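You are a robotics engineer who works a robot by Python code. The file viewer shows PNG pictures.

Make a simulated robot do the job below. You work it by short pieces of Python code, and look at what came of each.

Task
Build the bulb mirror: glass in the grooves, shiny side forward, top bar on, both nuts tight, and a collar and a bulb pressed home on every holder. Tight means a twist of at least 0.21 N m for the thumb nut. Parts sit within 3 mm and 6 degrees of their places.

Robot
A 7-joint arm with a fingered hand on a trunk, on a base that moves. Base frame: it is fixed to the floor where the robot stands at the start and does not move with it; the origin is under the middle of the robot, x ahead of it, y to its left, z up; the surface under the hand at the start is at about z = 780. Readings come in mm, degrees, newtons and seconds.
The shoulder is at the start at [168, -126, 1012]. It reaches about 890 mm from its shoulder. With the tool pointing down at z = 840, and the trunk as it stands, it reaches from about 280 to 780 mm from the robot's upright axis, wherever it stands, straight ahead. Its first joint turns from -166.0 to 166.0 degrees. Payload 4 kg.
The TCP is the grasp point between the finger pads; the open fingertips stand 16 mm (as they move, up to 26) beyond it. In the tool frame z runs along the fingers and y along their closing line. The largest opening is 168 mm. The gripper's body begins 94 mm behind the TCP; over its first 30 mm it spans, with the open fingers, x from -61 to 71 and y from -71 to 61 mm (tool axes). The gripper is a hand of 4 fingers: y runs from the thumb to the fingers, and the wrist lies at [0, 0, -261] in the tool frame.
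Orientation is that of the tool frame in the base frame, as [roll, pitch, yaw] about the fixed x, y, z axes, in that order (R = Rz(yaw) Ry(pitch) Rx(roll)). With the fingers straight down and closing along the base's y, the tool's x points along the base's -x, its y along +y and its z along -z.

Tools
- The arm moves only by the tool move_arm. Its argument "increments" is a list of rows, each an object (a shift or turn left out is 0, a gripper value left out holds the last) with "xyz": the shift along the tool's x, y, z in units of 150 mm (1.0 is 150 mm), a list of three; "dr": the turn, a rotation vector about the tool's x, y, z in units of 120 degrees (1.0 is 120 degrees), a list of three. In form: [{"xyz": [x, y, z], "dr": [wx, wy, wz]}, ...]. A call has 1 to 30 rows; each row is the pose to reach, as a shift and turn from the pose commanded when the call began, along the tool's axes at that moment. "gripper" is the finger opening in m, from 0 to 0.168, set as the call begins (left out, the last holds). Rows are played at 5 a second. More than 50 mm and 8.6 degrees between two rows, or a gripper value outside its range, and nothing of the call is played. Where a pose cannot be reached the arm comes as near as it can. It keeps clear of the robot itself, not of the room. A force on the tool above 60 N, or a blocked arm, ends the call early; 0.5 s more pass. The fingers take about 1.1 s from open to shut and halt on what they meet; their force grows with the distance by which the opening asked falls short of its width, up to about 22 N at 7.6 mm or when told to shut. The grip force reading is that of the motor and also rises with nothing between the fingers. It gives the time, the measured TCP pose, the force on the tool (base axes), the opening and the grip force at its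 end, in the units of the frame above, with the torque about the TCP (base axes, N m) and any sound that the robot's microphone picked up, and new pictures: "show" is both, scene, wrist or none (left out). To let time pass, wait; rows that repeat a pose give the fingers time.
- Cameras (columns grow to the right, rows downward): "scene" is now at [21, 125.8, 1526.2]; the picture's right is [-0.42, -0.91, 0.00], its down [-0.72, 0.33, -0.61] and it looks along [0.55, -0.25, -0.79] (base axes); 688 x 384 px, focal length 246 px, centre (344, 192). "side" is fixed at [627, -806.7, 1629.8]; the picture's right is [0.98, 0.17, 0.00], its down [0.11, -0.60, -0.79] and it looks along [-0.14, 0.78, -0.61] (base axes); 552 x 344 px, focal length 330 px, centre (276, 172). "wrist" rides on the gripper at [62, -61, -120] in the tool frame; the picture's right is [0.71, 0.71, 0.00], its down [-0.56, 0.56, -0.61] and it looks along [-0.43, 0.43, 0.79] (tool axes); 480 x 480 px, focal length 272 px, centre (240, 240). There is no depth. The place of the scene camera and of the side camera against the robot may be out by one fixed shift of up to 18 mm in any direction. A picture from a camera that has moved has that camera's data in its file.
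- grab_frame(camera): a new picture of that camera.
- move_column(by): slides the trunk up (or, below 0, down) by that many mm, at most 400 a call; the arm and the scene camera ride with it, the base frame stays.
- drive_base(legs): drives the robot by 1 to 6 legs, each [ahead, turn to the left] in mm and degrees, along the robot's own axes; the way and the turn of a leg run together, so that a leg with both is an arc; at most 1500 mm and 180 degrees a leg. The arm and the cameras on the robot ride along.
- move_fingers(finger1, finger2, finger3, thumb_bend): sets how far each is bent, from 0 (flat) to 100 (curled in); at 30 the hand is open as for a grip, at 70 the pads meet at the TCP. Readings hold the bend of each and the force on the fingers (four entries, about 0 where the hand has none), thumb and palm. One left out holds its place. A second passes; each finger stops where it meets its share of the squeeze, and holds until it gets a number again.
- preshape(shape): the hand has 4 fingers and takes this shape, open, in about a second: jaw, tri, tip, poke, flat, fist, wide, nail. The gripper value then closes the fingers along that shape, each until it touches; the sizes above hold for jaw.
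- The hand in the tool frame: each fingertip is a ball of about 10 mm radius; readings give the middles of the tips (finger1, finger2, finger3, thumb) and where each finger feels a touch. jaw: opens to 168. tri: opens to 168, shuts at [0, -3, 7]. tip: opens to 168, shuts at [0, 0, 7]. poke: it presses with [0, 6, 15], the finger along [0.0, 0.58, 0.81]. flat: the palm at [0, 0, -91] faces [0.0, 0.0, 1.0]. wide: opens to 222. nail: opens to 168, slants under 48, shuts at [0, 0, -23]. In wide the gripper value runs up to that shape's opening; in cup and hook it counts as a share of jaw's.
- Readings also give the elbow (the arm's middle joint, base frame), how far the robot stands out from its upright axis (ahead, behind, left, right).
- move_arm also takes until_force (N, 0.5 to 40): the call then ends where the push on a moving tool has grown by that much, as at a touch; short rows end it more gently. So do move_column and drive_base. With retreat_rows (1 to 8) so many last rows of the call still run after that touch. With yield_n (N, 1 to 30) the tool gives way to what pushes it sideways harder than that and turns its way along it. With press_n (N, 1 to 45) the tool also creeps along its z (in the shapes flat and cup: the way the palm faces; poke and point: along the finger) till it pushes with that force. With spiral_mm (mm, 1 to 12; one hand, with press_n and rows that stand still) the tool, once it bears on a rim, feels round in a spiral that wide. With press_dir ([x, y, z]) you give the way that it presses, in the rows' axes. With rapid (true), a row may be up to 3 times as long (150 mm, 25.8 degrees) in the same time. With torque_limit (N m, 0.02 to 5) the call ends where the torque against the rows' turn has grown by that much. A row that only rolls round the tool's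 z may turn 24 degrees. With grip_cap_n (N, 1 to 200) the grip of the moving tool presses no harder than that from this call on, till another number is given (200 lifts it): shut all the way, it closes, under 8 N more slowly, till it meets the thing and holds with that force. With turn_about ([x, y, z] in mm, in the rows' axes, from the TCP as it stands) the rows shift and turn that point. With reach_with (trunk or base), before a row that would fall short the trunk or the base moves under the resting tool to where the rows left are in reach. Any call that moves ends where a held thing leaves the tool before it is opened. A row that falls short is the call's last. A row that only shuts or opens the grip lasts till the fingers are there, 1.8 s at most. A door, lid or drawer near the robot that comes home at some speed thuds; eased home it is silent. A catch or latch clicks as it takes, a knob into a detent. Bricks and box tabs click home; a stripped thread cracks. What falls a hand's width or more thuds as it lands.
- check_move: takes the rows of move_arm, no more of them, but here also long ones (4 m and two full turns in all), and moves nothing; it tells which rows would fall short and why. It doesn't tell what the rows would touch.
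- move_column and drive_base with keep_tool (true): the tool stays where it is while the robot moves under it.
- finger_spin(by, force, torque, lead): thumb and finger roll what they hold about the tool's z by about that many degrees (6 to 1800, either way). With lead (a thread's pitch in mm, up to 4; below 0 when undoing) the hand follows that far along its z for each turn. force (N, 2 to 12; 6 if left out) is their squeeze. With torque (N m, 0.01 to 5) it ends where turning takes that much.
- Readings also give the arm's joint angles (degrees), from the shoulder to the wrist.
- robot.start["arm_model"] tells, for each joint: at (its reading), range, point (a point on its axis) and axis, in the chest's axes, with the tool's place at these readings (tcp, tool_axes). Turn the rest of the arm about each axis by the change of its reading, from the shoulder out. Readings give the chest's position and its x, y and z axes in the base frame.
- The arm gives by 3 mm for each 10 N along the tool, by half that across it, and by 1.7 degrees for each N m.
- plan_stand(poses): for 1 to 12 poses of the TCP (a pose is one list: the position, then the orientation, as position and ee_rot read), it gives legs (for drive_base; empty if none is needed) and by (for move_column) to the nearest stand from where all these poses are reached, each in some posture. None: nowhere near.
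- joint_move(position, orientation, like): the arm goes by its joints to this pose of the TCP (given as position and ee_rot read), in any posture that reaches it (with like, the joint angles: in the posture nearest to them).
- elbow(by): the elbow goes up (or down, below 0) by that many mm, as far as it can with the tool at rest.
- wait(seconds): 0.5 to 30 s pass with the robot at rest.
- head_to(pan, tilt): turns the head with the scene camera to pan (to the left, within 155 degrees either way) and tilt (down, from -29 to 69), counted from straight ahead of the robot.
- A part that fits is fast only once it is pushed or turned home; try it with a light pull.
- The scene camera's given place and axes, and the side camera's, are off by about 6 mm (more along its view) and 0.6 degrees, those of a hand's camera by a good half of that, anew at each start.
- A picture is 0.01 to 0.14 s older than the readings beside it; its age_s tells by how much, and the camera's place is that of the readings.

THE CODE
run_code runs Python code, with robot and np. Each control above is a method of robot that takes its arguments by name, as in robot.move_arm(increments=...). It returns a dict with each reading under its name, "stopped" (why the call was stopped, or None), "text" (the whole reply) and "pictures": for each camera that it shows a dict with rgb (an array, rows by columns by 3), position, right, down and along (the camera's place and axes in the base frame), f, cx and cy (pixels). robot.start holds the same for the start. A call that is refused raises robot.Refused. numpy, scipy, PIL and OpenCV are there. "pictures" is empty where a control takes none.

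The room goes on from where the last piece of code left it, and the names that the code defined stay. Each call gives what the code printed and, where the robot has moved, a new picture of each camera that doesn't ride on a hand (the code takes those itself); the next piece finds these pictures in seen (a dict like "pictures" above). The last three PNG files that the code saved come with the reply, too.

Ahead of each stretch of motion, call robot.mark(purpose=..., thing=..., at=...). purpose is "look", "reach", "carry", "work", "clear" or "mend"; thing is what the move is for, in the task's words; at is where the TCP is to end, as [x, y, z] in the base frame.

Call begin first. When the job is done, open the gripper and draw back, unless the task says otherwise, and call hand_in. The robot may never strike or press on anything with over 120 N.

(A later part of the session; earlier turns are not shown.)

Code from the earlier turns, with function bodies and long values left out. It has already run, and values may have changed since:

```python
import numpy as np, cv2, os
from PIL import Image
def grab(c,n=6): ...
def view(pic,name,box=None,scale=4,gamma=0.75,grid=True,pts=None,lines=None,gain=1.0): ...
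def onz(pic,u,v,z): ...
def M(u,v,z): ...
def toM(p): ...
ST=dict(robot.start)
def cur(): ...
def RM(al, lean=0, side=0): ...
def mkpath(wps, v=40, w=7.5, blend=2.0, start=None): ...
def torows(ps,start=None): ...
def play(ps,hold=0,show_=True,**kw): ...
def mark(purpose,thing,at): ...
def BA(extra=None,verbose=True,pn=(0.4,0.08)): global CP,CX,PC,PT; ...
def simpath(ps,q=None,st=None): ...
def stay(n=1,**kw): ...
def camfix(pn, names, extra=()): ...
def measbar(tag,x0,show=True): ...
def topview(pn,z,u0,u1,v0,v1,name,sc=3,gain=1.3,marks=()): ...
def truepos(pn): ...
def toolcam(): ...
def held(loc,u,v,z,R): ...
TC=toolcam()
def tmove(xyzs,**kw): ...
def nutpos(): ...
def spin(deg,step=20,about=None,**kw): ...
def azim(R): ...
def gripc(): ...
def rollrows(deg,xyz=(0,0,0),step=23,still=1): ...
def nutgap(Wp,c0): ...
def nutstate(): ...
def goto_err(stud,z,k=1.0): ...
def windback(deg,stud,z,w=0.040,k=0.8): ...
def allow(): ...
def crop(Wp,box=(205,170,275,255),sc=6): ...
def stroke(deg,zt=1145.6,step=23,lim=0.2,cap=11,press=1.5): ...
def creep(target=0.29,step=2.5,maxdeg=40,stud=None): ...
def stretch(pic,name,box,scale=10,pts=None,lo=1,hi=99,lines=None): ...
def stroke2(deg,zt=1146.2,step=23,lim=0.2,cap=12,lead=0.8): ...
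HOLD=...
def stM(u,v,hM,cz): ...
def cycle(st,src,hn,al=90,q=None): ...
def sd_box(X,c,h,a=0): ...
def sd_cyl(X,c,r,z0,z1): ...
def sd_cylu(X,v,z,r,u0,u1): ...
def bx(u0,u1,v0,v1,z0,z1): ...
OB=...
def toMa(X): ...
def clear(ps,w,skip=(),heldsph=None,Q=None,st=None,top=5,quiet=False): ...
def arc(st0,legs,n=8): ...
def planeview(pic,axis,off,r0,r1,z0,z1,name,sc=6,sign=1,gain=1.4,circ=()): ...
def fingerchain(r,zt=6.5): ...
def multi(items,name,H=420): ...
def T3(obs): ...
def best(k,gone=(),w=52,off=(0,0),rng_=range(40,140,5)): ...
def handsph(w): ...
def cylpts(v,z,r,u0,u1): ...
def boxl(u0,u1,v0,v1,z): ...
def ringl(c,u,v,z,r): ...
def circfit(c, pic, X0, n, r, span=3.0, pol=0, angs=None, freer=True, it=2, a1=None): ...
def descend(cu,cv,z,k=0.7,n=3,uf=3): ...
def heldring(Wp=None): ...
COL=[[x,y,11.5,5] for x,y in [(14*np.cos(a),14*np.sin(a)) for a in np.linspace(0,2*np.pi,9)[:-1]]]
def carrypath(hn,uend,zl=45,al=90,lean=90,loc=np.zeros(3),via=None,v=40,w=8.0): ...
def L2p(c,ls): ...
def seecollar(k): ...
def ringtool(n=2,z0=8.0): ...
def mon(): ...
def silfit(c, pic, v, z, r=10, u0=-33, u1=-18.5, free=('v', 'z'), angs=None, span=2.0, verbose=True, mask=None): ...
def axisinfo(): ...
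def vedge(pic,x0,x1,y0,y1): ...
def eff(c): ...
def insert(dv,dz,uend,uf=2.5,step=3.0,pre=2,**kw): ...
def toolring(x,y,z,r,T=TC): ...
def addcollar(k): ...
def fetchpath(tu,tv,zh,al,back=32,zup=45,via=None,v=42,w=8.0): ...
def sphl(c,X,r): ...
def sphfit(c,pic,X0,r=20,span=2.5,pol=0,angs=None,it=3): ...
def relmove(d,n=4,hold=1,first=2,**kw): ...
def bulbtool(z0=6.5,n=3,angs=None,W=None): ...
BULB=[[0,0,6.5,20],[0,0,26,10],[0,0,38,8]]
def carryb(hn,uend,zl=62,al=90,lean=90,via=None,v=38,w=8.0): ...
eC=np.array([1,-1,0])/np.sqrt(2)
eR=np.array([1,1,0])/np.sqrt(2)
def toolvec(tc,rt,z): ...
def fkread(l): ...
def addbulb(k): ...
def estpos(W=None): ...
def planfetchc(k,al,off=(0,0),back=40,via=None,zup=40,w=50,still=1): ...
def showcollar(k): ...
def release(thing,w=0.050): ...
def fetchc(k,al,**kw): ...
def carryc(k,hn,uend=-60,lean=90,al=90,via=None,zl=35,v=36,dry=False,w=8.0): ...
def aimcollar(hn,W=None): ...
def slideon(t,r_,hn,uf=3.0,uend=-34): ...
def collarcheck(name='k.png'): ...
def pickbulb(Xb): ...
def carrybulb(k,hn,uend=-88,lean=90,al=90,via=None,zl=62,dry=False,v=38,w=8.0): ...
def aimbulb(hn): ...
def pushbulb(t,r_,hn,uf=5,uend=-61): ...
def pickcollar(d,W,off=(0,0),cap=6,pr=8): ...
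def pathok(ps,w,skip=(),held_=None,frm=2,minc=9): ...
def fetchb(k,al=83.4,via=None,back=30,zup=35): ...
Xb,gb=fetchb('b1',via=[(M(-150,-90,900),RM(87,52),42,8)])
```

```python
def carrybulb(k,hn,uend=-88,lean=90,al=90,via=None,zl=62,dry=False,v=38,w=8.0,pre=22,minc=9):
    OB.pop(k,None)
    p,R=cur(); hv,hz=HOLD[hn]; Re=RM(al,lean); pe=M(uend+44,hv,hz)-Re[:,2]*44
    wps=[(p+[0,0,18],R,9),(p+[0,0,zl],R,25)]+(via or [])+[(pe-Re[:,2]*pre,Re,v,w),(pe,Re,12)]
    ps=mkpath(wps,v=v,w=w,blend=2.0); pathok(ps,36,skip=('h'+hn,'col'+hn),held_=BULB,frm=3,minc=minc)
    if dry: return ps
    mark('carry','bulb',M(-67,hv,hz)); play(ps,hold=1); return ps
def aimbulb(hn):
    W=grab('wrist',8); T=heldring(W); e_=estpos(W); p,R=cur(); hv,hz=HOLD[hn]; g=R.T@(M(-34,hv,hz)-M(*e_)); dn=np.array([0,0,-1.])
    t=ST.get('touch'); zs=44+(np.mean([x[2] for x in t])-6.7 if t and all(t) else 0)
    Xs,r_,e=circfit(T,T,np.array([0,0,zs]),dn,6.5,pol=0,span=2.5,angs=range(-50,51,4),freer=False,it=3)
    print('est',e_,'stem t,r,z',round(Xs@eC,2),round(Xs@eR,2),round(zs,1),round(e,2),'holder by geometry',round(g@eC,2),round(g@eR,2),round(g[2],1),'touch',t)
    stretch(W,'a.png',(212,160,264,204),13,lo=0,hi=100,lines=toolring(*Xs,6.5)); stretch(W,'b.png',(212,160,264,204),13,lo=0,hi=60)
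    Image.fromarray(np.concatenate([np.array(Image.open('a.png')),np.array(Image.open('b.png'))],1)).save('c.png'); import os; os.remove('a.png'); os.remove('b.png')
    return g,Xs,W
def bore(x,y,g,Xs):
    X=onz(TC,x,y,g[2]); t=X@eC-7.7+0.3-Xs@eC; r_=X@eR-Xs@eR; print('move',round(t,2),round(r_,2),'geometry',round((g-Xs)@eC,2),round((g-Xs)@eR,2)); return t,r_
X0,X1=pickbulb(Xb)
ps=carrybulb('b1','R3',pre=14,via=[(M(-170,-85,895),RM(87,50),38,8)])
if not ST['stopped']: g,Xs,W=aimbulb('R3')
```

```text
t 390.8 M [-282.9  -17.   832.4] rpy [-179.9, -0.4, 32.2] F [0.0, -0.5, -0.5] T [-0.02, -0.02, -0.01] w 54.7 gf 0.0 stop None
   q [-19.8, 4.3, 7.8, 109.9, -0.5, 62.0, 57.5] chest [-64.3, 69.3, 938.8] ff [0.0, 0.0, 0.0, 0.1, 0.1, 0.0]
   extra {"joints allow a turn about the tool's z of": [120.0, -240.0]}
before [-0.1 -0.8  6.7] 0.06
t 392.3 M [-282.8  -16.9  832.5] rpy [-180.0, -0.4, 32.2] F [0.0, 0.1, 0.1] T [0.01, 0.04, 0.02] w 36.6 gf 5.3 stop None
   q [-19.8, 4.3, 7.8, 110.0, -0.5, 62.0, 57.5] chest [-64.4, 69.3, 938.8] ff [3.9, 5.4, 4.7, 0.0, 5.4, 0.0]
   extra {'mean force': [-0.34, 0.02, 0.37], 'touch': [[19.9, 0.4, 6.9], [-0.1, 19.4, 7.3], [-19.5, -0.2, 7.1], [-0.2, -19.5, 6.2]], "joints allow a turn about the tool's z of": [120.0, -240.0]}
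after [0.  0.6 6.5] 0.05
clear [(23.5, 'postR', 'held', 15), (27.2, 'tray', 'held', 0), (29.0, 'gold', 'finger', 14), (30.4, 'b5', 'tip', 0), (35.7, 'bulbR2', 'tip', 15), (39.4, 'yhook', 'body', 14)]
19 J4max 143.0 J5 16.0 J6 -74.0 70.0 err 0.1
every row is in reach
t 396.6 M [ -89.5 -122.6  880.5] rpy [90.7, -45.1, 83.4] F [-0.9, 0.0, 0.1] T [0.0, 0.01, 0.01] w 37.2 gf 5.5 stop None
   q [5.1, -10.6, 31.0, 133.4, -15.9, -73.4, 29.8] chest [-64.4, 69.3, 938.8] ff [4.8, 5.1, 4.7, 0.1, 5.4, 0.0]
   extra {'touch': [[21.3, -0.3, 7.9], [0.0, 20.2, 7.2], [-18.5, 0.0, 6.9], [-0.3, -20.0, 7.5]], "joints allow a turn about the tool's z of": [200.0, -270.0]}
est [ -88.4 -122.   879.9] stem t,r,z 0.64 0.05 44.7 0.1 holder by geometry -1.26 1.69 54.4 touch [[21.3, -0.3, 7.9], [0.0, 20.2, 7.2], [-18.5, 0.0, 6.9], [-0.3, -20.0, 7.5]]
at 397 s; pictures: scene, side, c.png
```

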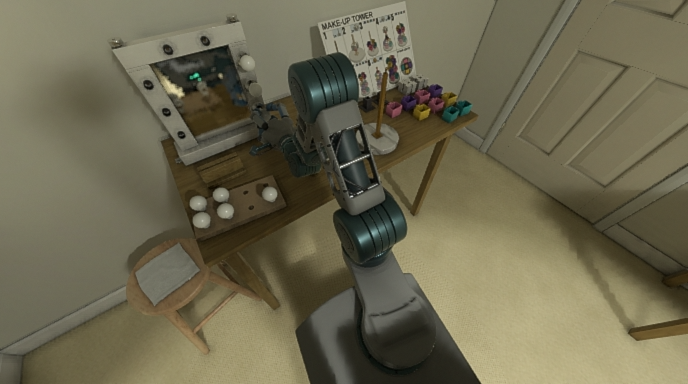

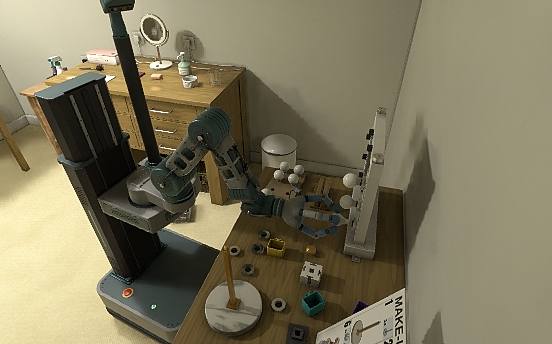

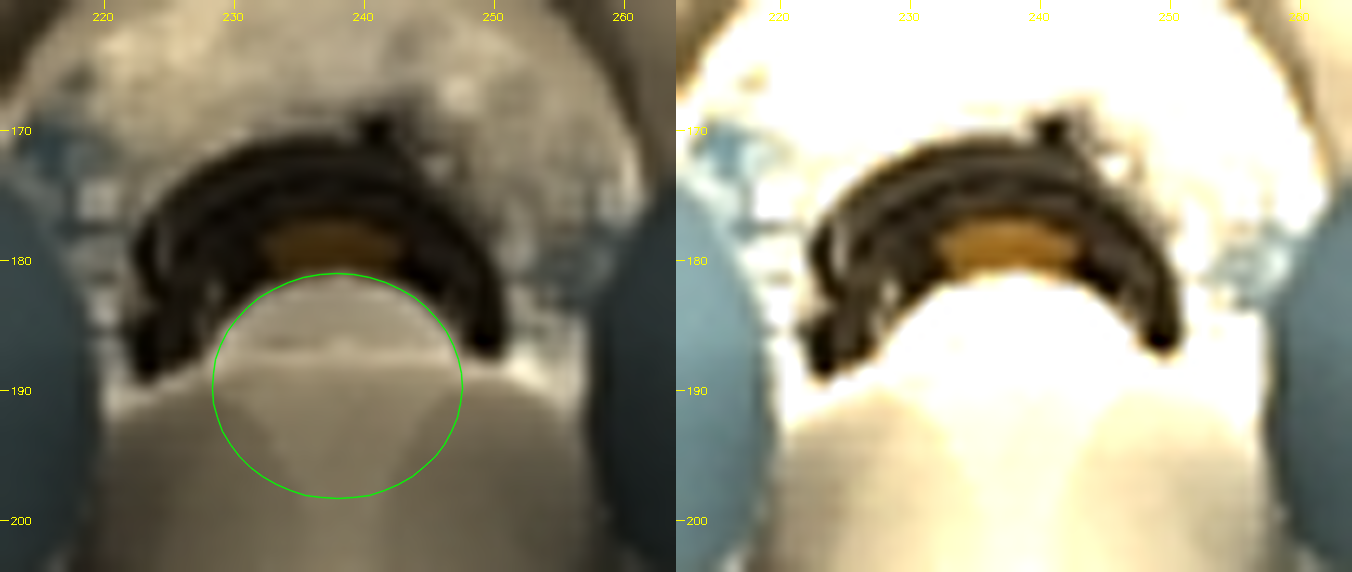

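```python
t,r_=bore(237.6,176.7,g,Xs)
W=pushbulb(t,r_,'R3')
```

```text
move -2.34 -0.2 geometry -1.89 1.64
t 398.9 M [ -69.1 -124.5  880.2] rpy [90.7, -45.1, 83.4] F [-1.2, 1.0, -1.8] T [0.0, -0.01, -0.02] w 36.3 gf 6.9 stop stopped in row 9: the force on the tool changed by as much as was asked; the commanded pose now lies on the row's line, as far along as the tool got
   q [4.0, -8.9, 33.0, 128.8, -15.6, -70.7, 30.3] chest [-64.3, 69.3, 938.8] ff [5.6, 6.6, 5.6, 0.0, 6.6, 0.0]
   extra {'touch': [[21.6, -0.7, 7.2], [0.3, 20.4, 7.8], [-19.2, -0.1, 7.1], [-0.5, -20.0, 7.1]], "joints allow a turn about the tool's z of": [180.0, -250.0], 'heard': 'snap', 'stopped in row 9': "the force on the tool changed by as much as was asked; the commanded pose now lies on the row's line, as far along as the tool got"}
est [ -68.4 -123.9  879.3] heard snap
at 399 s; pictures: scene, side, a.png
```

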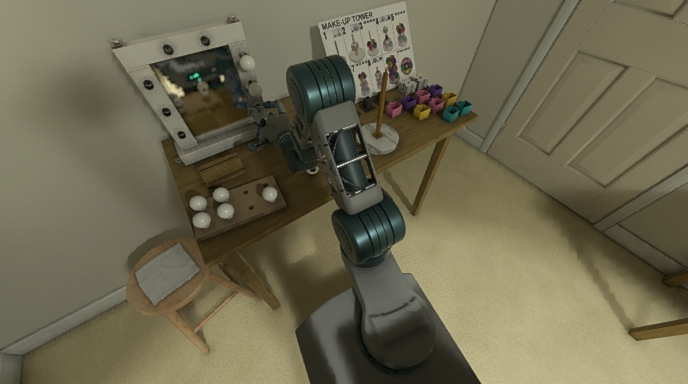

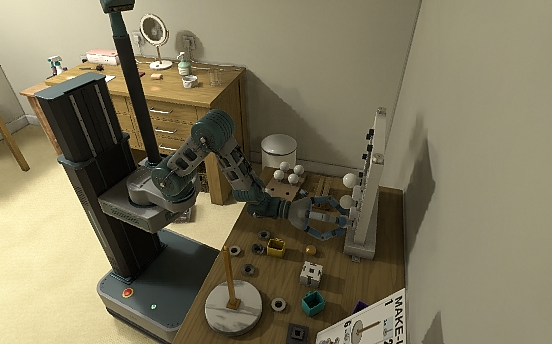

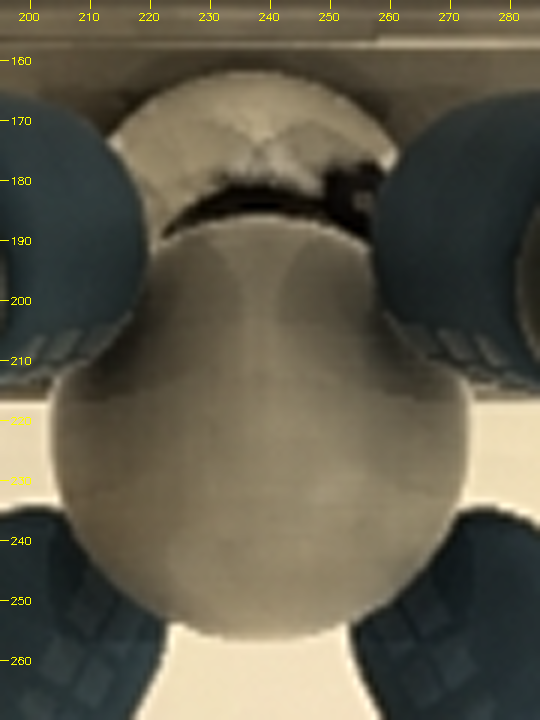

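```python
def fetchc(k,al,off=(0,0),back=36,via=None,zup=40,w=50,minc=9,zh=811):
    s=toM(PT[k])+[0.6,1.0,0]; ps=fetchpath(s[0]+off[0],s[1]+off[1],zh,al,back=back,zup=zup,via=via); pathok(ps,w,skip=(k,),frm=3,minc=minc)
    mark('reach','collar',M(s[0],s[1],797.5)); play(ps,hold=1); return showcollar(k)
release('bulb'); addbulb('R3')
d,W=fetchc('c6',116,via=[(M(-195,-165,895),RM(100,52),42,8)],zup=48)
```

```text
released 49.9 [0.0, 0.1, 0.1, 0.1, 0.0, 0.0] None
clear [(12.8, 'table', 'tip', 15), (24.9, 'c5', 'tip', 15), (25.6, 'c7', 'tip', 15), (27.8, 'bulbR3', 'tip', 0), (32.2, 'ycup', 'finger', 1), (36.3, 'gold', 'finger', 0)]
19 J4max 145.0 J5 16.0 J6 -73.0 63.0 err 0.1
every row is in reach
t 404.2 M [-368.6 -251.2  807.4] rpy [179.7, -0.1, 64.3] F [0.0, -0.6, 0.7] T [0.02, 0.01, 0.01] w 49.3 gf 0.1 stop None
   q [18.0, -8.5, -1.0, 125.8, -0.3, 54.9, 0.3] chest [-64.3, 69.2, 938.8] ff [0.0, 0.1, 0.0, 0.0, 0.0, 0.0]
   extra {"joints allow a turn about the tool's z of": [190.0, -180.0]}
c6 seen [-371.4 -250.7  791.7] 10.42 0.03 [-371.3 -250.7  791.7] 18.92 0.11 planned [-372.2 -253.2  789.6]
rel [-3.4 -0.9] est [-368.1 -250.9  807. ]
at 404 s; pictures: scene, side, w.png
```

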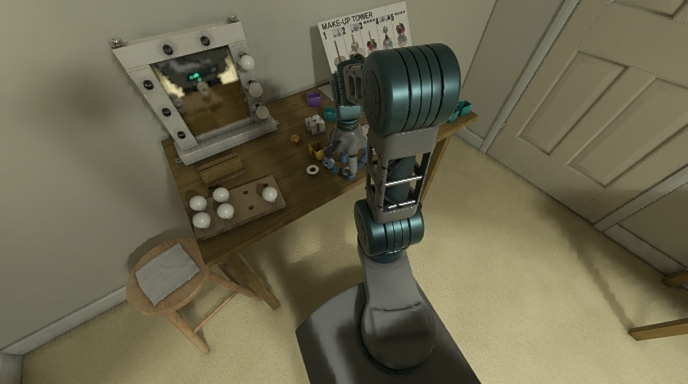

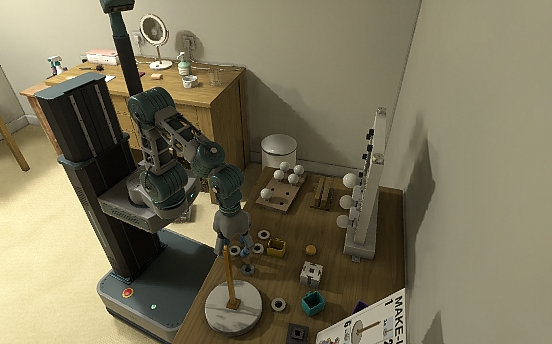

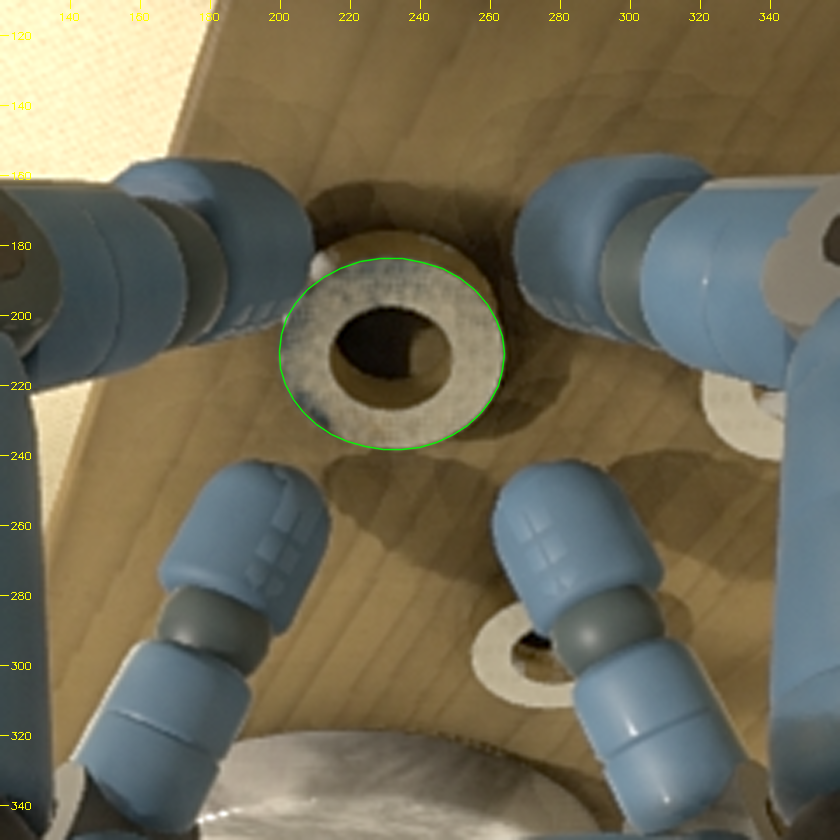

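```python
def carryc(k,hn,uend=-60,lean=90,al=90,via=None,zl=35,v=32,dry=False,w=6.5,minc=9,pre=30):
    OB.pop(k,None)
    p,R=cur(); hv,hz=HOLD[hn]; Re=RM(al,lean); pe=M(uend+17,hv,hz)-Re[:,2]*17
    wps=[(p+[0,0,12],R,8),(p+[0,0,zl],R,22)]+(via or [])+[(pe-Re[:,2]*pre,Re,v,w),(pe,Re,14)]
    ps=mkpath(wps,v=v,w=w,blend=2.0); pathok(ps,34,skip=('h'+hn,),held_=COL,frm=3,minc=minc)
    if dry: return ps
    mark('carry','collar',M(-38,hv,hz)); play(ps,hold=1,grip_cap_n=3)
    return ps
for al in (90,100,110,120): print(al,end=' '); clear([(M(u,*HOLD['BR']),RM(al,90)) for u in (-38,-68)],54,skip=('hBR','bar'),top=3)
pickcollar(d,W)
ps=carryc('c6','BR',al=110,v=36)
if not ST['stopped']: mv=aimcollar('BR')
```

```text
90 clear [(3.5, 'nuts', 'tip', 0), (10.9, 'bulbR1', 'finger', 0), (16.5, 'glass', 'tip', 0)]
100 clear [(3.5, 'nuts', 'tip', 0), (10.2, 'bulbR1', 'finger', 0), (16.5, 'glass', 'tip', 0)]
110 clear [(3.5, 'nuts', 'tip', 0), (14.1, 'bulbR1', 'finger', 0), (15.6, 'postR', 'tip', 0)]
120 clear [(3.5, 'nuts', 'tip', 0), (15.8, 'postR', 'tip', 0), (16.5, 'glass', 'tip', 0)]
t 405.3 M [-375.  -252.   798.6] rpy [179.7, -0.1, 64.3] F [-0.5, 0.1, 0.1] T [0.05, 0.01, -0.05] w 49.7 gf 0.1 stop None
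   q [18.4, -8.6, -1.1, 128.1, -0.3, 52.6, -0.1] chest [-64.5, 69.3, 938.8] ff [0.0, 0.0, 0.0, 0.1, 0.8, 0.0]
   extra {'touch': [None, None, None, [-2.1, -35.9, 17.9]], "joints allow a turn about the tool's z of": [190.0, -180.0]}
t 407.1 M [-375.1 -253.5  796.8] rpy [179.7, -0.1, 64.3] F [-0.5, 0.8, 8.1] T [0.05, 0.06, -0.01] w 35.0 gf 5.6 stop None
   q [18.4, -8.5, -0.9, 128.1, -0.4, 52.5, -0.1] chest [-64.7, 69.4, 938.8] ff [7.6, 5.1, 6.5, 0.0, 7.9, 0.1]
   extra {'mean force': [-0.74, 0.49, 7.1], 'touch': [[22.0, 0.3, 10.9], [-0.8, 19.1, 8.5], [-20.5, -2.3, 10.1], [-0.5, -22.1, 11.1]], "joints allow a turn about the tool's z of": [190.0, -180.0]}
407.1 [-1.21  1.51  8.  ] 10.64 [0.03 0.27 5.45] [0.15 0.15 5.21] [7.6, 5.1, 6.5, 0.0, 7.9, 0.1] [[22.0, 0.3, 10.9], [-0.8, 19.1, 8.5], [-20.5, -2.3, 10.1], [-0.5, -22.1, 11.1]] 35.0
clear [(25.0, 'bar', 'held', 17), (25.5, 'nuts', 'tip', 17), (30.0, 'bulbR1', 'finger', 17), (37.4, 'postR', 'tip', 17), (38.5, 'glass', 'tip', 17), (39.0, 'table', 'tip', 0)]
21 J4max 131.0 J5 12.0 J6 -27.0 58.0 err 0.1
every row is in reach
t 411.6 M [ -60.5  -40.1 1102.1] rpy [90.3, -24.9, 83.4] F [-0.1, 0.3, -1.1] T [0.04, -0.04, -0.02] w 35.1 gf 3.1 stop None
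   q [-12.4, -6.0, -0.9, 118.4, 9.7, -26.9, 29.4] chest [-64.3, 69.3, 938.8] ff [2.4, 2.8, 2.0, 0.0, 2.8, 0.0]
   extra {'touch': [[18.0, 1.5, 7.1], [-0.9, 19.0, 8.1], [-19.3, -1.2, 7.6], [1.0, -19.1, 7.8]], "joints allow a turn about the tool's z of": [150.0, -200.0]}
est [ -60.1  -39.7 1101.2] collar t,r -0.63 -0.04 0.08 holder t,r,z -2.95 1.2 26.1 0.01 by geometry -4.5 2.57 -> move -2.33 1.24 touch [[18.0, 1.5, 7.1], [-0.9, 19.0, 8.1], [-19.3, -1.2, 7.6], [1.0, -19.1, 7.8]]
at 412 s; pictures: scene, side, w.png, c.png
```

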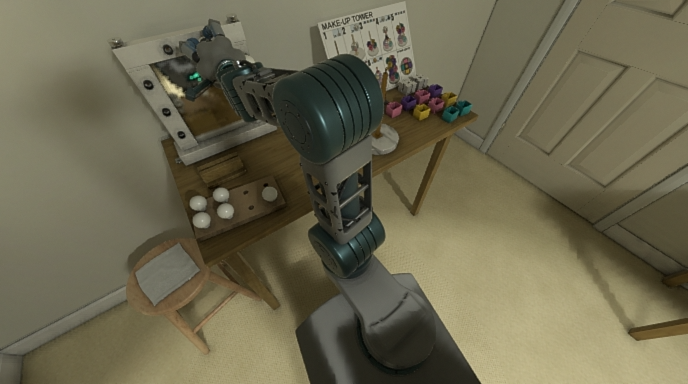

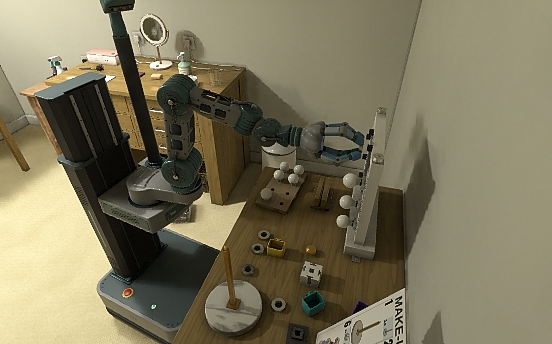

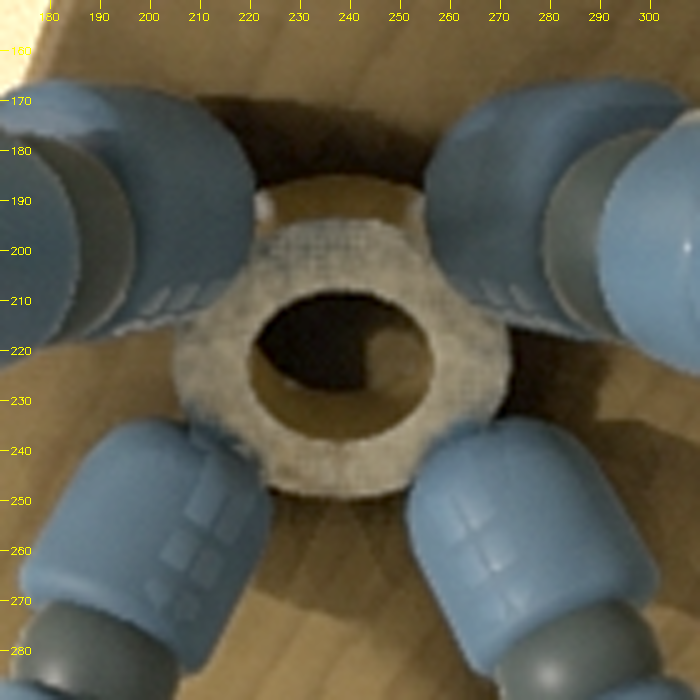

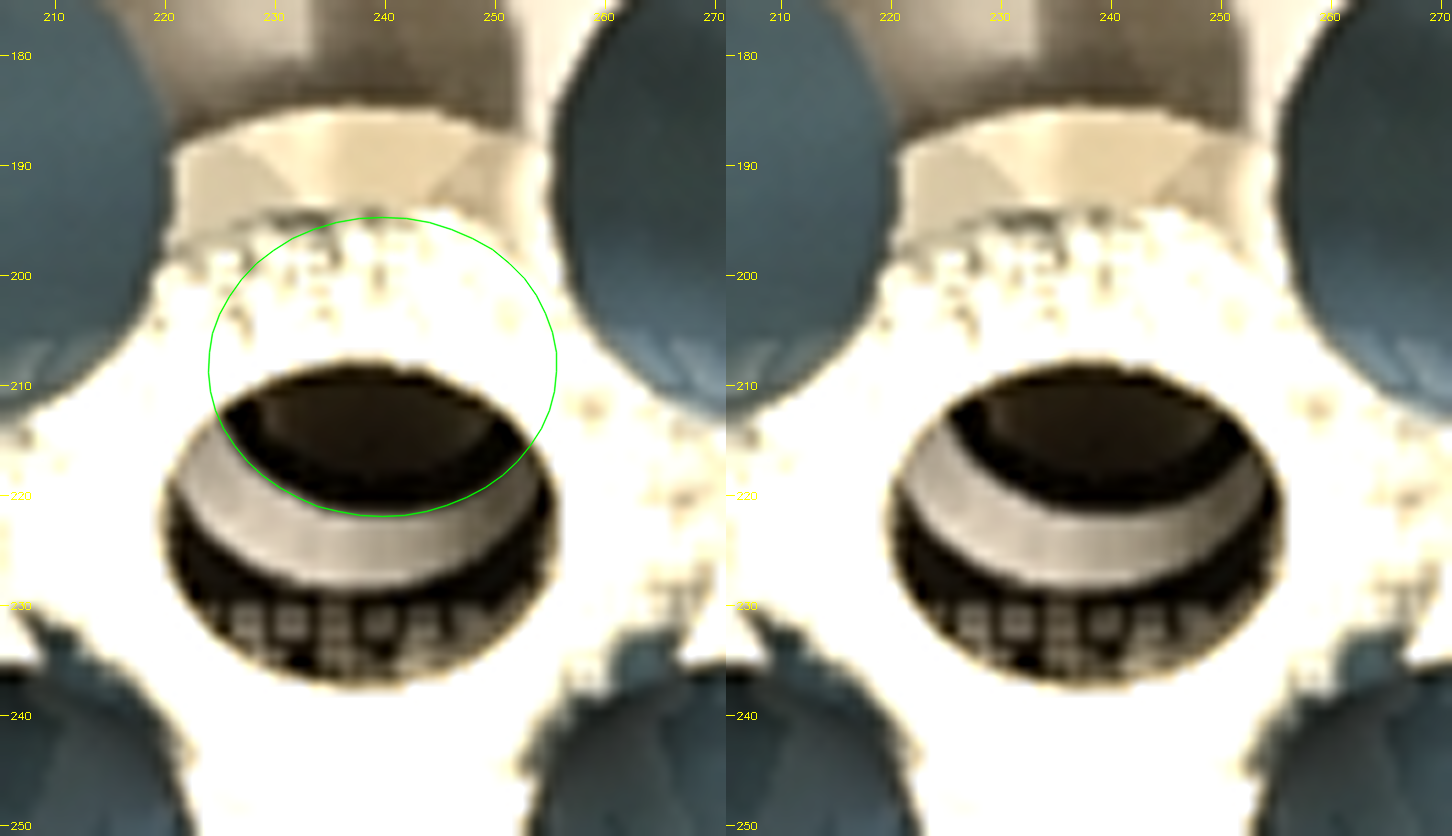

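```python
W=slideon(-2.7,1.25,'BR',uf=3.5,uend=-33)
```

```text
t 413.5 M [ -45.8  -41.8 1105. ] rpy [90.3, -24.9, 83.4] F [0.4, -0.7, 0.4] T [0.01, 0.01, -0.02] w 36.1 gf 2.8 stop stopped in row 7: the force on the tool changed by as much as was asked; the commanded pose now lies on the row's line, as far along as the tool got
   q [-11.9, -5.9, 1.7, 114.8, 8.9, -25.9, 28.8] chest [-64.4, 69.3, 938.8] ff [1.8, 1.9, 2.6, 0.1, 2.0, 0.0]
   extra {'touch': [[19.6, 1.6, 8.8], [-0.8, 19.0, 8.4], [-17.8, -0.9, 7.5], [1.1, -18.6, 7.0]], "joints allow a turn about the tool's z of": [150.0, -200.0], 'stopped in row 7': "the force on the tool changed by as much as was asked; the commanded pose now lies on the row's line, as far along as the tool got"}
est [ -45.9  -42.  1104. ]
at 414 s; pictures: scene, side, a.png
```

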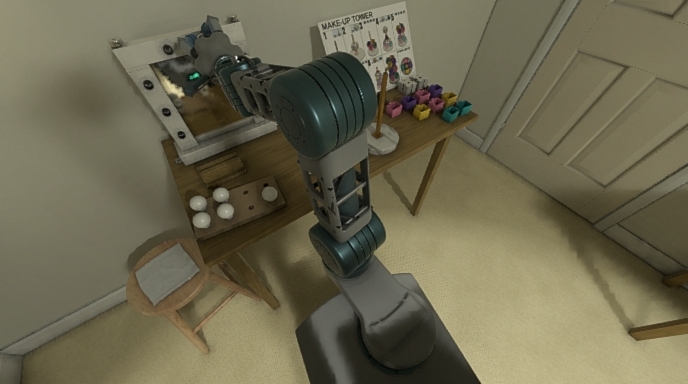

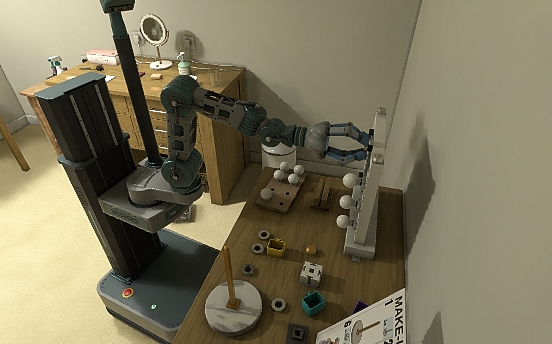

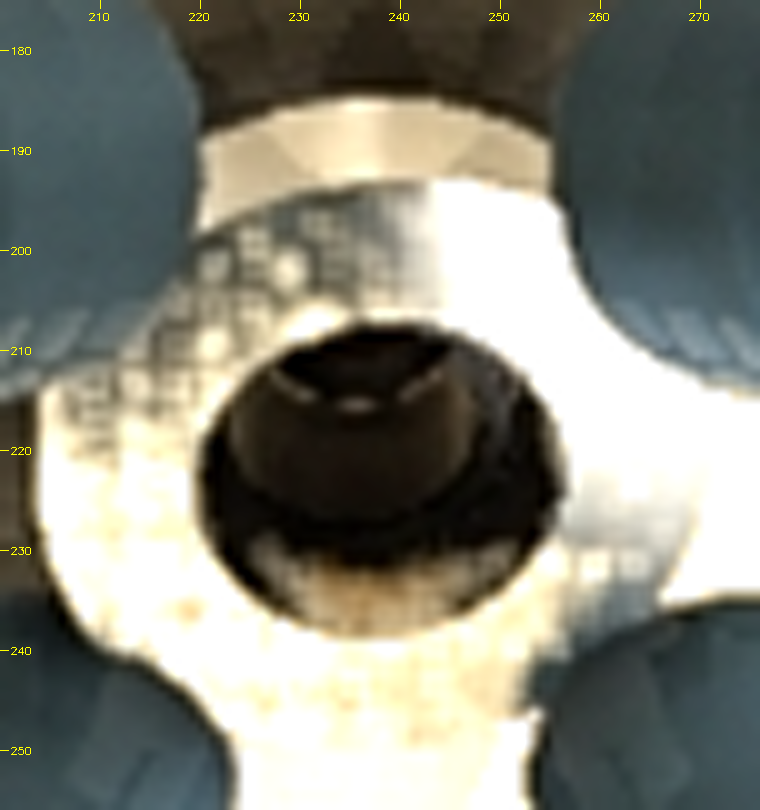

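```python
W=slideon(0,-1.3,'BR',uf=4.5,uend=-33)
```

```text
t 415.3 M [ -37.4  -43.4 1103.8] rpy [90.2, -24.9, 83.5] F [-3.0, 0.0, 0.3] T [-0.03, 0.01, 0.06] w 35.8 gf 2.8 stop stopped in row 5: the force on the tool changed by as much as was asked; the commanded pose now lies on the row's line, as far along as the tool got
   q [-11.5, -5.8, 3.9, 112.4, 8.3, -25.9, 28.6] chest [-64.6, 69.3, 938.8] ff [3.8, 2.3, 2.8, 0.1, 2.2, 0.0]
   extra {'touch': [[19.4, 1.0, 9.3], [-0.6, 17.6, 7.6], [-18.4, -1.0, 7.3], [0.9, -19.7, 6.8]], "joints allow a turn about the tool's z of": [150.0, -200.0], 'stopped in row 5': "the force on the tool changed by as much as was asked; the commanded pose now lies on the row's line, as far along as the tool got"}
est [ -36.5  -43.  1103.4]
at 415 s; pictures: scene, side, a.png
```

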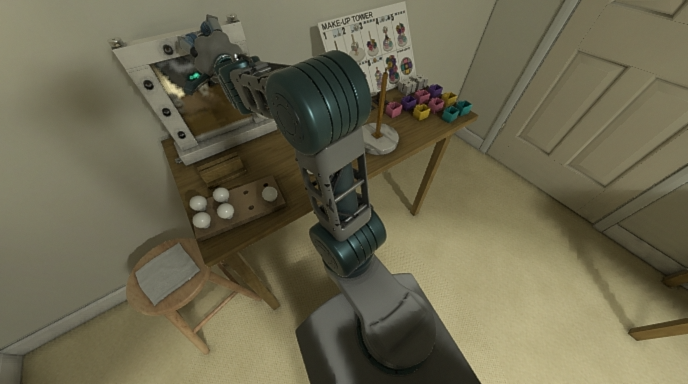

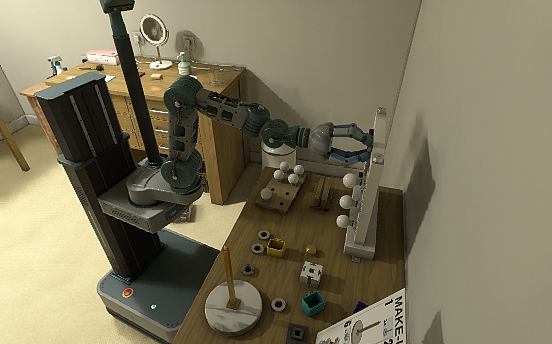

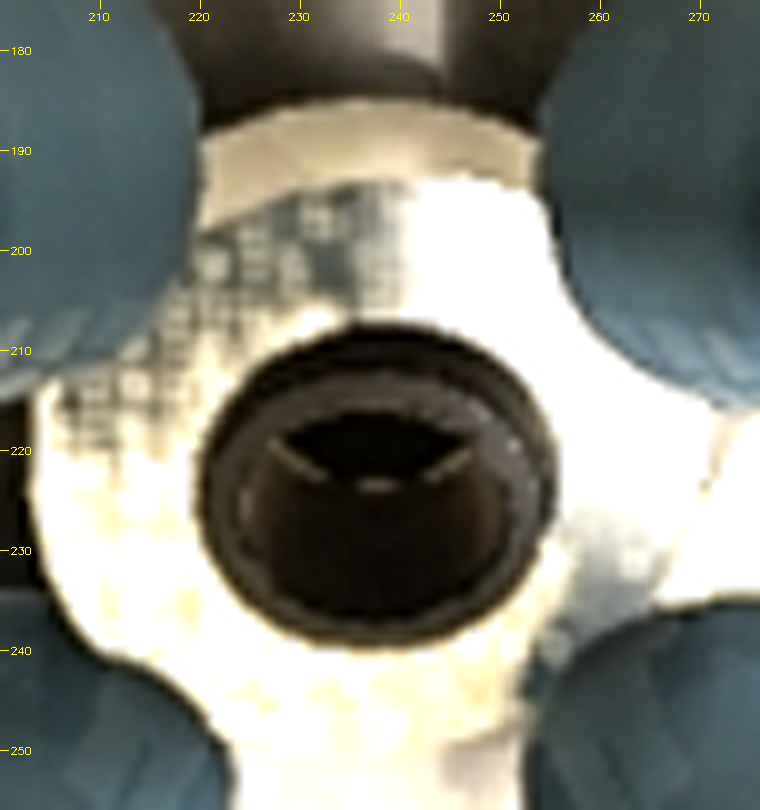

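```python
stay(4,press_n=10)
W=grab('wrist',4); print('est',estpos(W)); stretch(W,'a.png',(200,175,276,256),10,lo=0,hi=98)
```

```text
t 416.6 M [ -34.2  -43.5 1103.9] rpy [90.0, -24.8, 83.8] F [-7.4, 1.4, -0.7] T [-0.01, -0.01, 0.04] w 35.8 gf 2.7 stop None
   q [-11.4, -5.9, 4.5, 111.8, 8.2, -26.0, 28.4] chest [-66.3, 69.4, 940.3] ff [5.6, 2.8, 5.3, 0.1, 2.9, 0.0]
   extra {'mean force': [-6.16, 0.24, -1.06], 'touch': [[20.2, 0.6, 9.3], [-1.1, 17.6, 6.5], [-21.8, -0.4, 11.0], [1.7, -19.0, 6.9]], "joints allow a turn about the tool's z of": [150.0, -200.0]}
est [ -34.3  -43.3 1104.4]
at 417 s; pictures: scene, side, a.png
```

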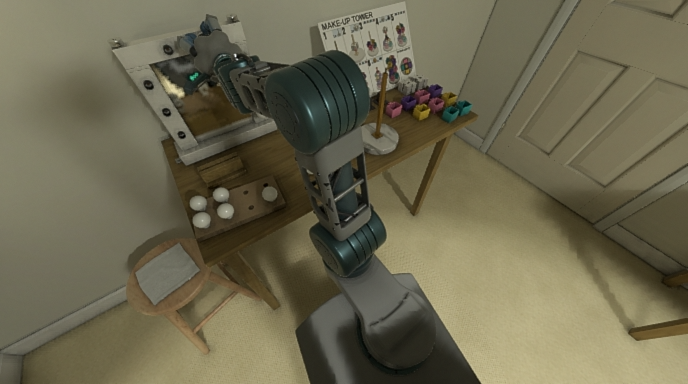

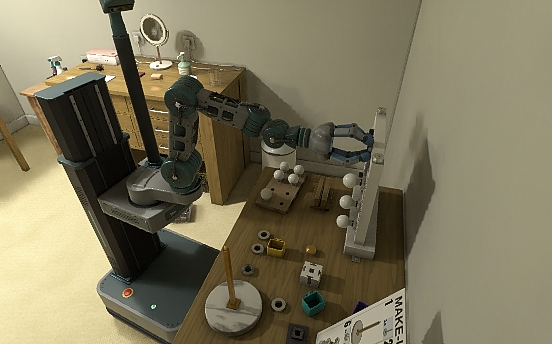

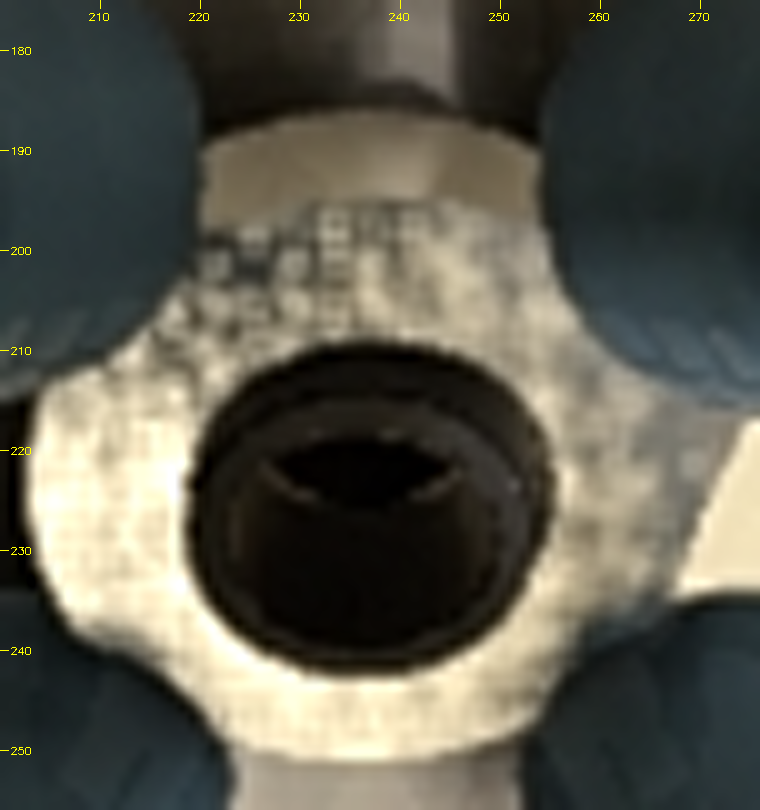

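```python
mark('clear','collar',cur()[0])
tmove([[0,0,-1.5],[0,0,-3],[0,0,-3]],gripper=0.054,grip_cap_n=200)
addcollar('BR'); W=collarcheck()
def collargap(W,hn):
    # how far the holder's tip stands out of the collar's face (4 mm when home), from the picture
    T=heldring(W); dn=np.array([0,0,-1.]); e_=estpos(W); R=cur()[1]; hv,hz=HOLD[hn]; g=R.T@(M(-34,hv,hz)-M(*e_))
    Xh,r1,e1=circfit(T,T,g,dn,10,pol=1,span=2.5,angs=range(110,251,4),freer=False,it=3)
    Xc,r2,e2=circfit(T,T,Xh+[0,0,4],dn,19,pol=0,span=2.0,angs=list(range(60,120,4))+list(range(150,211,4))+list(range(240,301,4)),freer=True,it=3)
    dg=R.T@np.array([0,0,-1.]); d=Xc-Xh-dg*1.0; print('collar r',round(r2,2),'offset t,r',round(d@eC,2),round(d@eR,2),'=> gap about',round(-(d@eC)/0.68,1),'res',round(e1,2),round(e2,2))
collargap(W,'BR')
```

```text
t 417.7 M [ -34.3  -41.6 1102.5] rpy [90.1, -24.9, 83.6] F [0.3, -0.4, 0.2] T [-0.02, -0.02, 0.02] w 55.3 gf 0.0 stop None
   q [-11.6, -5.8, 4.2, 112.2, 8.4, -26.1, 28.6] chest [-64.2, 69.5, 938.9] ff [0.0, 0.0, 0.0, 0.0, 0.0, 0.0]
   extra {"joints allow a turn about the tool's z of": [150.0, -200.0]}
collar r 19.14 offset t,r -1.02 0.15 => gap about 1.5 res 0.09 0.11
at 418 s; pictures: scene, side, k.png
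```

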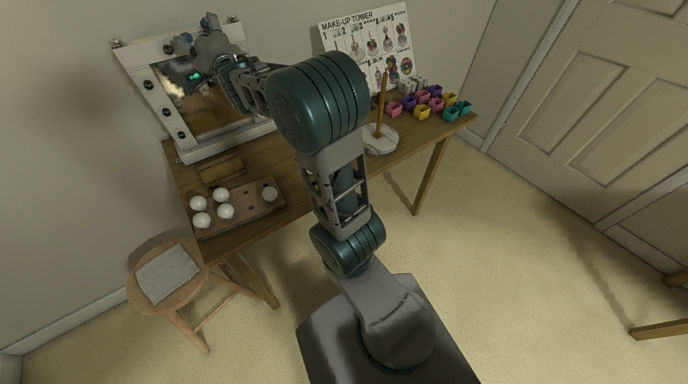

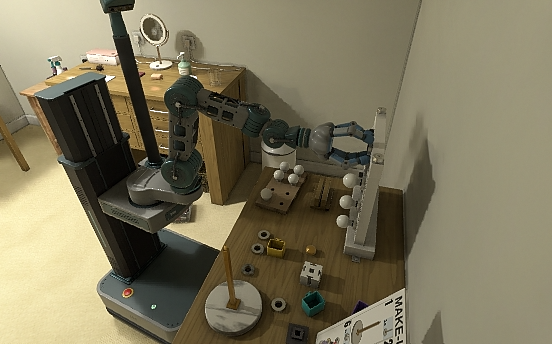

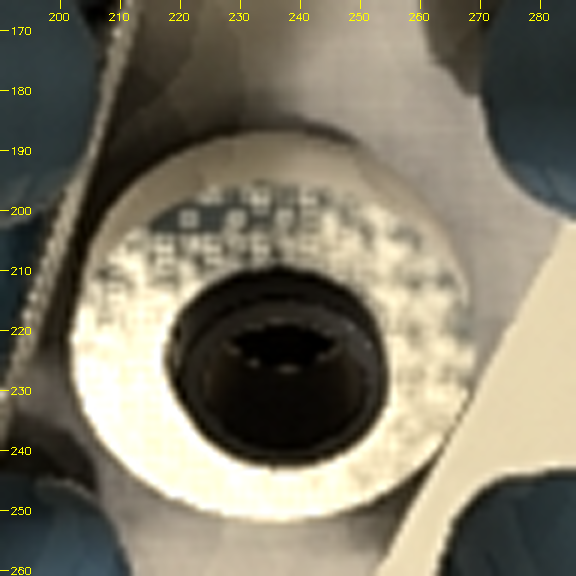

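```python
Xb,gb=fetchb('b3')
if np.linalg.norm(Xb-gb)<4:
    X0,X1=pickbulb(Xb)
    ps=carrybulb('b3','BR',al=110)
    if not ST['stopped']: g,Xs,W=aimbulb('BR')
```

```text
clear [(17.9, 'b3', 'tip', 15), (19.6, 'colBR', 'tip', 0), (20.1, 'hBR', 'tip', 0), (22.5, 'b4', 'tip', 15), (22.9, 'b7', 'tip', 15), (27.0, 'b8', 'tip', 15)]
18 J4max 120.0 J5 27.0 J6 -26.0 75.0 err 0.1
every row is in reach
t 422.0 M [-269.2  103.6  862.2] rpy [-180.0, 0.0, 32.0] F [-0.4, 0.0, 0.0] T [-0.01, 0.04, 0.02] w 55.2 gf 0.0 stop None
   q [-28.5, -1.2, 14.5, 94.7, 0.0, 70.7, 71.3] chest [-64.2, 69.6, 938.9] ff [0.1, 0.0, 0.0, 0.0, 0.0, 0.0]
   extra {"joints allow a turn about the tool's z of": [110.0, -250.0]}
bulb in tool [ 0.5 -1.4 37.6] 0.05 by geometry [ 0.  -2.8 37.1] est [-268.8  103.7  862.3]
t 423.1 M [-273.3  105.1  833.9] rpy [-180.0, 0.0, 32.0] F [0.5, -0.1, 0.0] T [0.01, -0.01, 0.04] w 55.2 gf 0.1 stop None
   q [-28.7, -1.3, 16.0, 98.9, 0.0, 65.1, 71.6] chest [-64.2, 69.6, 938.9] ff [0.0, 0.0, 0.0, 0.0, 0.1, 0.1]
   extra {"joints allow a turn about the tool's z of": [110.0, -250.0]}
before [0.7 1.9 7.5] 0.05
t 424.8 M [-273.2  105.1  834.3] rpy [179.9, -0.1, 32.0] F [-0.1, 0.0, -0.2] T [-0.01, 0.0, -0.02] w 37.7 gf 5.4 stop None
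   q [-28.7, -1.3, 15.9, 98.9, 0.1, 65.1, 71.6] chest [-64.2, 69.5, 938.9] ff [5.0, 5.9, 4.2, 0.0, 4.8, 0.0]
   extra {'mean force': [-0.14, -0.27, 0.45], 'touch': [[20.8, 0.0, 6.7], [0.8, 20.4, 7.8], [-19.7, 0.0, 6.3], [0.0, -20.1, 6.7]], "joints allow a turn about the tool's z of": [110.0, -250.0]}
after [0.5 0.3 7.7] 0.06
clear [(23.5, 'bar', 'held', 16), (29.5, 'b7', 'tip', 0), (29.5, 'tray', 'held', 0), (30.3, 'b4', 'tip', 0), (31.4, 'nuts', 'held', 16), (39.2, 'b8', 'tip', 0)]
20 J4max 128.0 J5 29.0 J6 -27.0 74.0 err 0.1
every row is in reach
t 429.5 M [ -85.8  -40.3 1103.8] rpy [90.3, -24.8, 84.2] F [0.5, 0.1, -0.2] T [-0.01, 0.03, -0.02] w 37.0 gf 5.7 stop None
   q [-10.9, -8.5, -6.4, 124.0, 10.1, -27.0, 29.6] chest [-64.2, 69.5, 938.9] ff [4.1, 6.2, 3.7, 0.0, 5.2, 0.1]
   extra {'touch': [[20.9, 0.2, 7.7], [-0.1, 19.3, 7.3], [-18.5, 0.1, 7.3], [0.4, -20.0, 7.5]], "joints allow a turn about the tool's z of": [150.0, -210.0]}
est [ -85.8  -40.3 1103.1] stem t,r,z 0.97 0.79 44.8 0.09 holder by geometry -3.85 0.85 51.8 touch [[20.9, 0.2, 7.7], [-0.1, 19.3, 7.3], [-18.5, 0.1, 7.3], [0.4, -20.0, 7.5]]
at 429 s; pictures: scene, side, w.png, c.png
```

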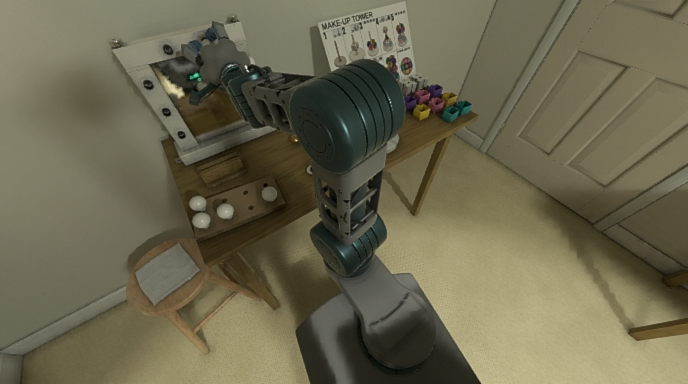

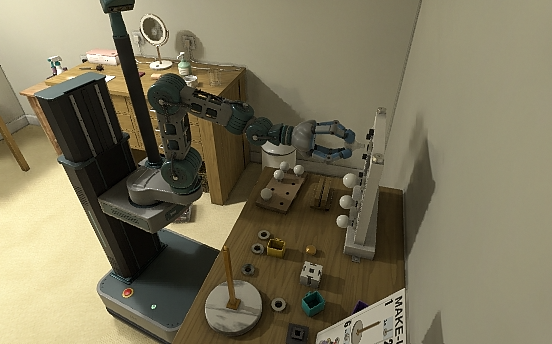

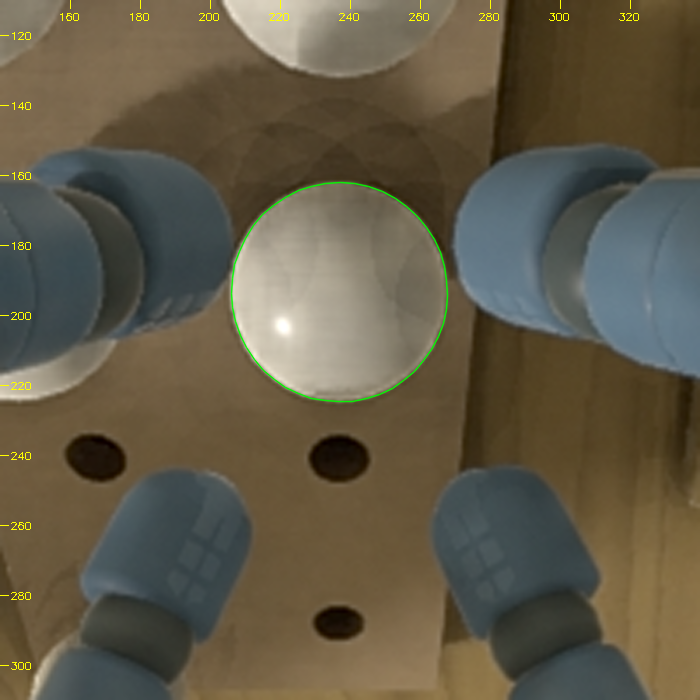

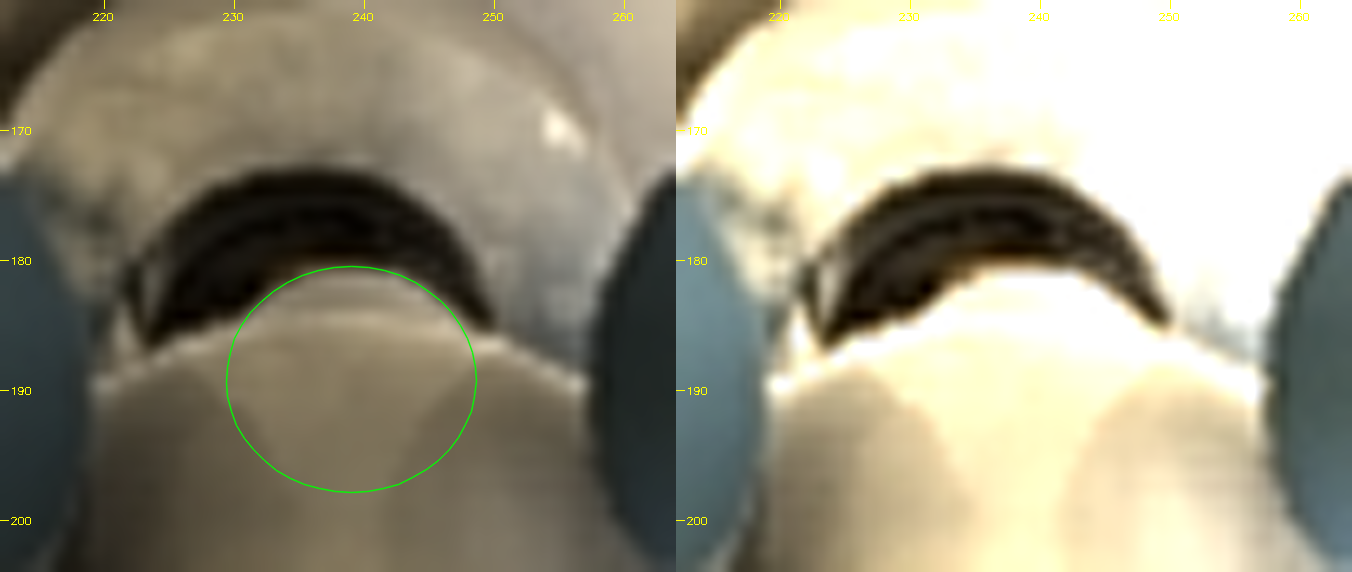

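```python
g2=g+[0,0,1.8]; Xs2=Xs-eC*0.55
t,r_=bore(236.7,179.6,g2,Xs2)
W=pushbulb(t,r_,'BR',uend=-60)
```

```text
move -3.93 -1.57 geometry -4.27 0.06
t 431.6 M [ -67.5  -45.  1103.8] rpy [90.4, -24.8, 84.2] F [-1.5, 1.5, 0.6] T [0.03, -0.02, 0.01] w 37.6 gf 6.9 stop stopped in row 8: the force on the tool changed by as much as was asked; the commanded pose now lies on the row's line, as far along as the tool got
   q [-9.8, -8.3, -2.4, 119.7, 8.6, -26.7, 28.9] chest [-64.3, 69.5, 938.9] ff [5.5, 7.1, 5.0, 0.0, 7.1, 0.0]
   extra {'touch': [[21.4, -0.4, 6.8], [0.4, 18.8, 6.9], [-18.6, -0.3, 7.1], [0.1, -19.3, 6.8]], "joints allow a turn about the tool's z of": [150.0, -200.0], 'heard': 'snap', 'stopped in row 8': "the force on the tool changed by as much as was asked; the commanded pose now lies on the row's line, as far along as the tool got"}
est [ -66.4  -45.1 1103.2] heard snap
at 432 s; pictures: scene, side, a.png
```

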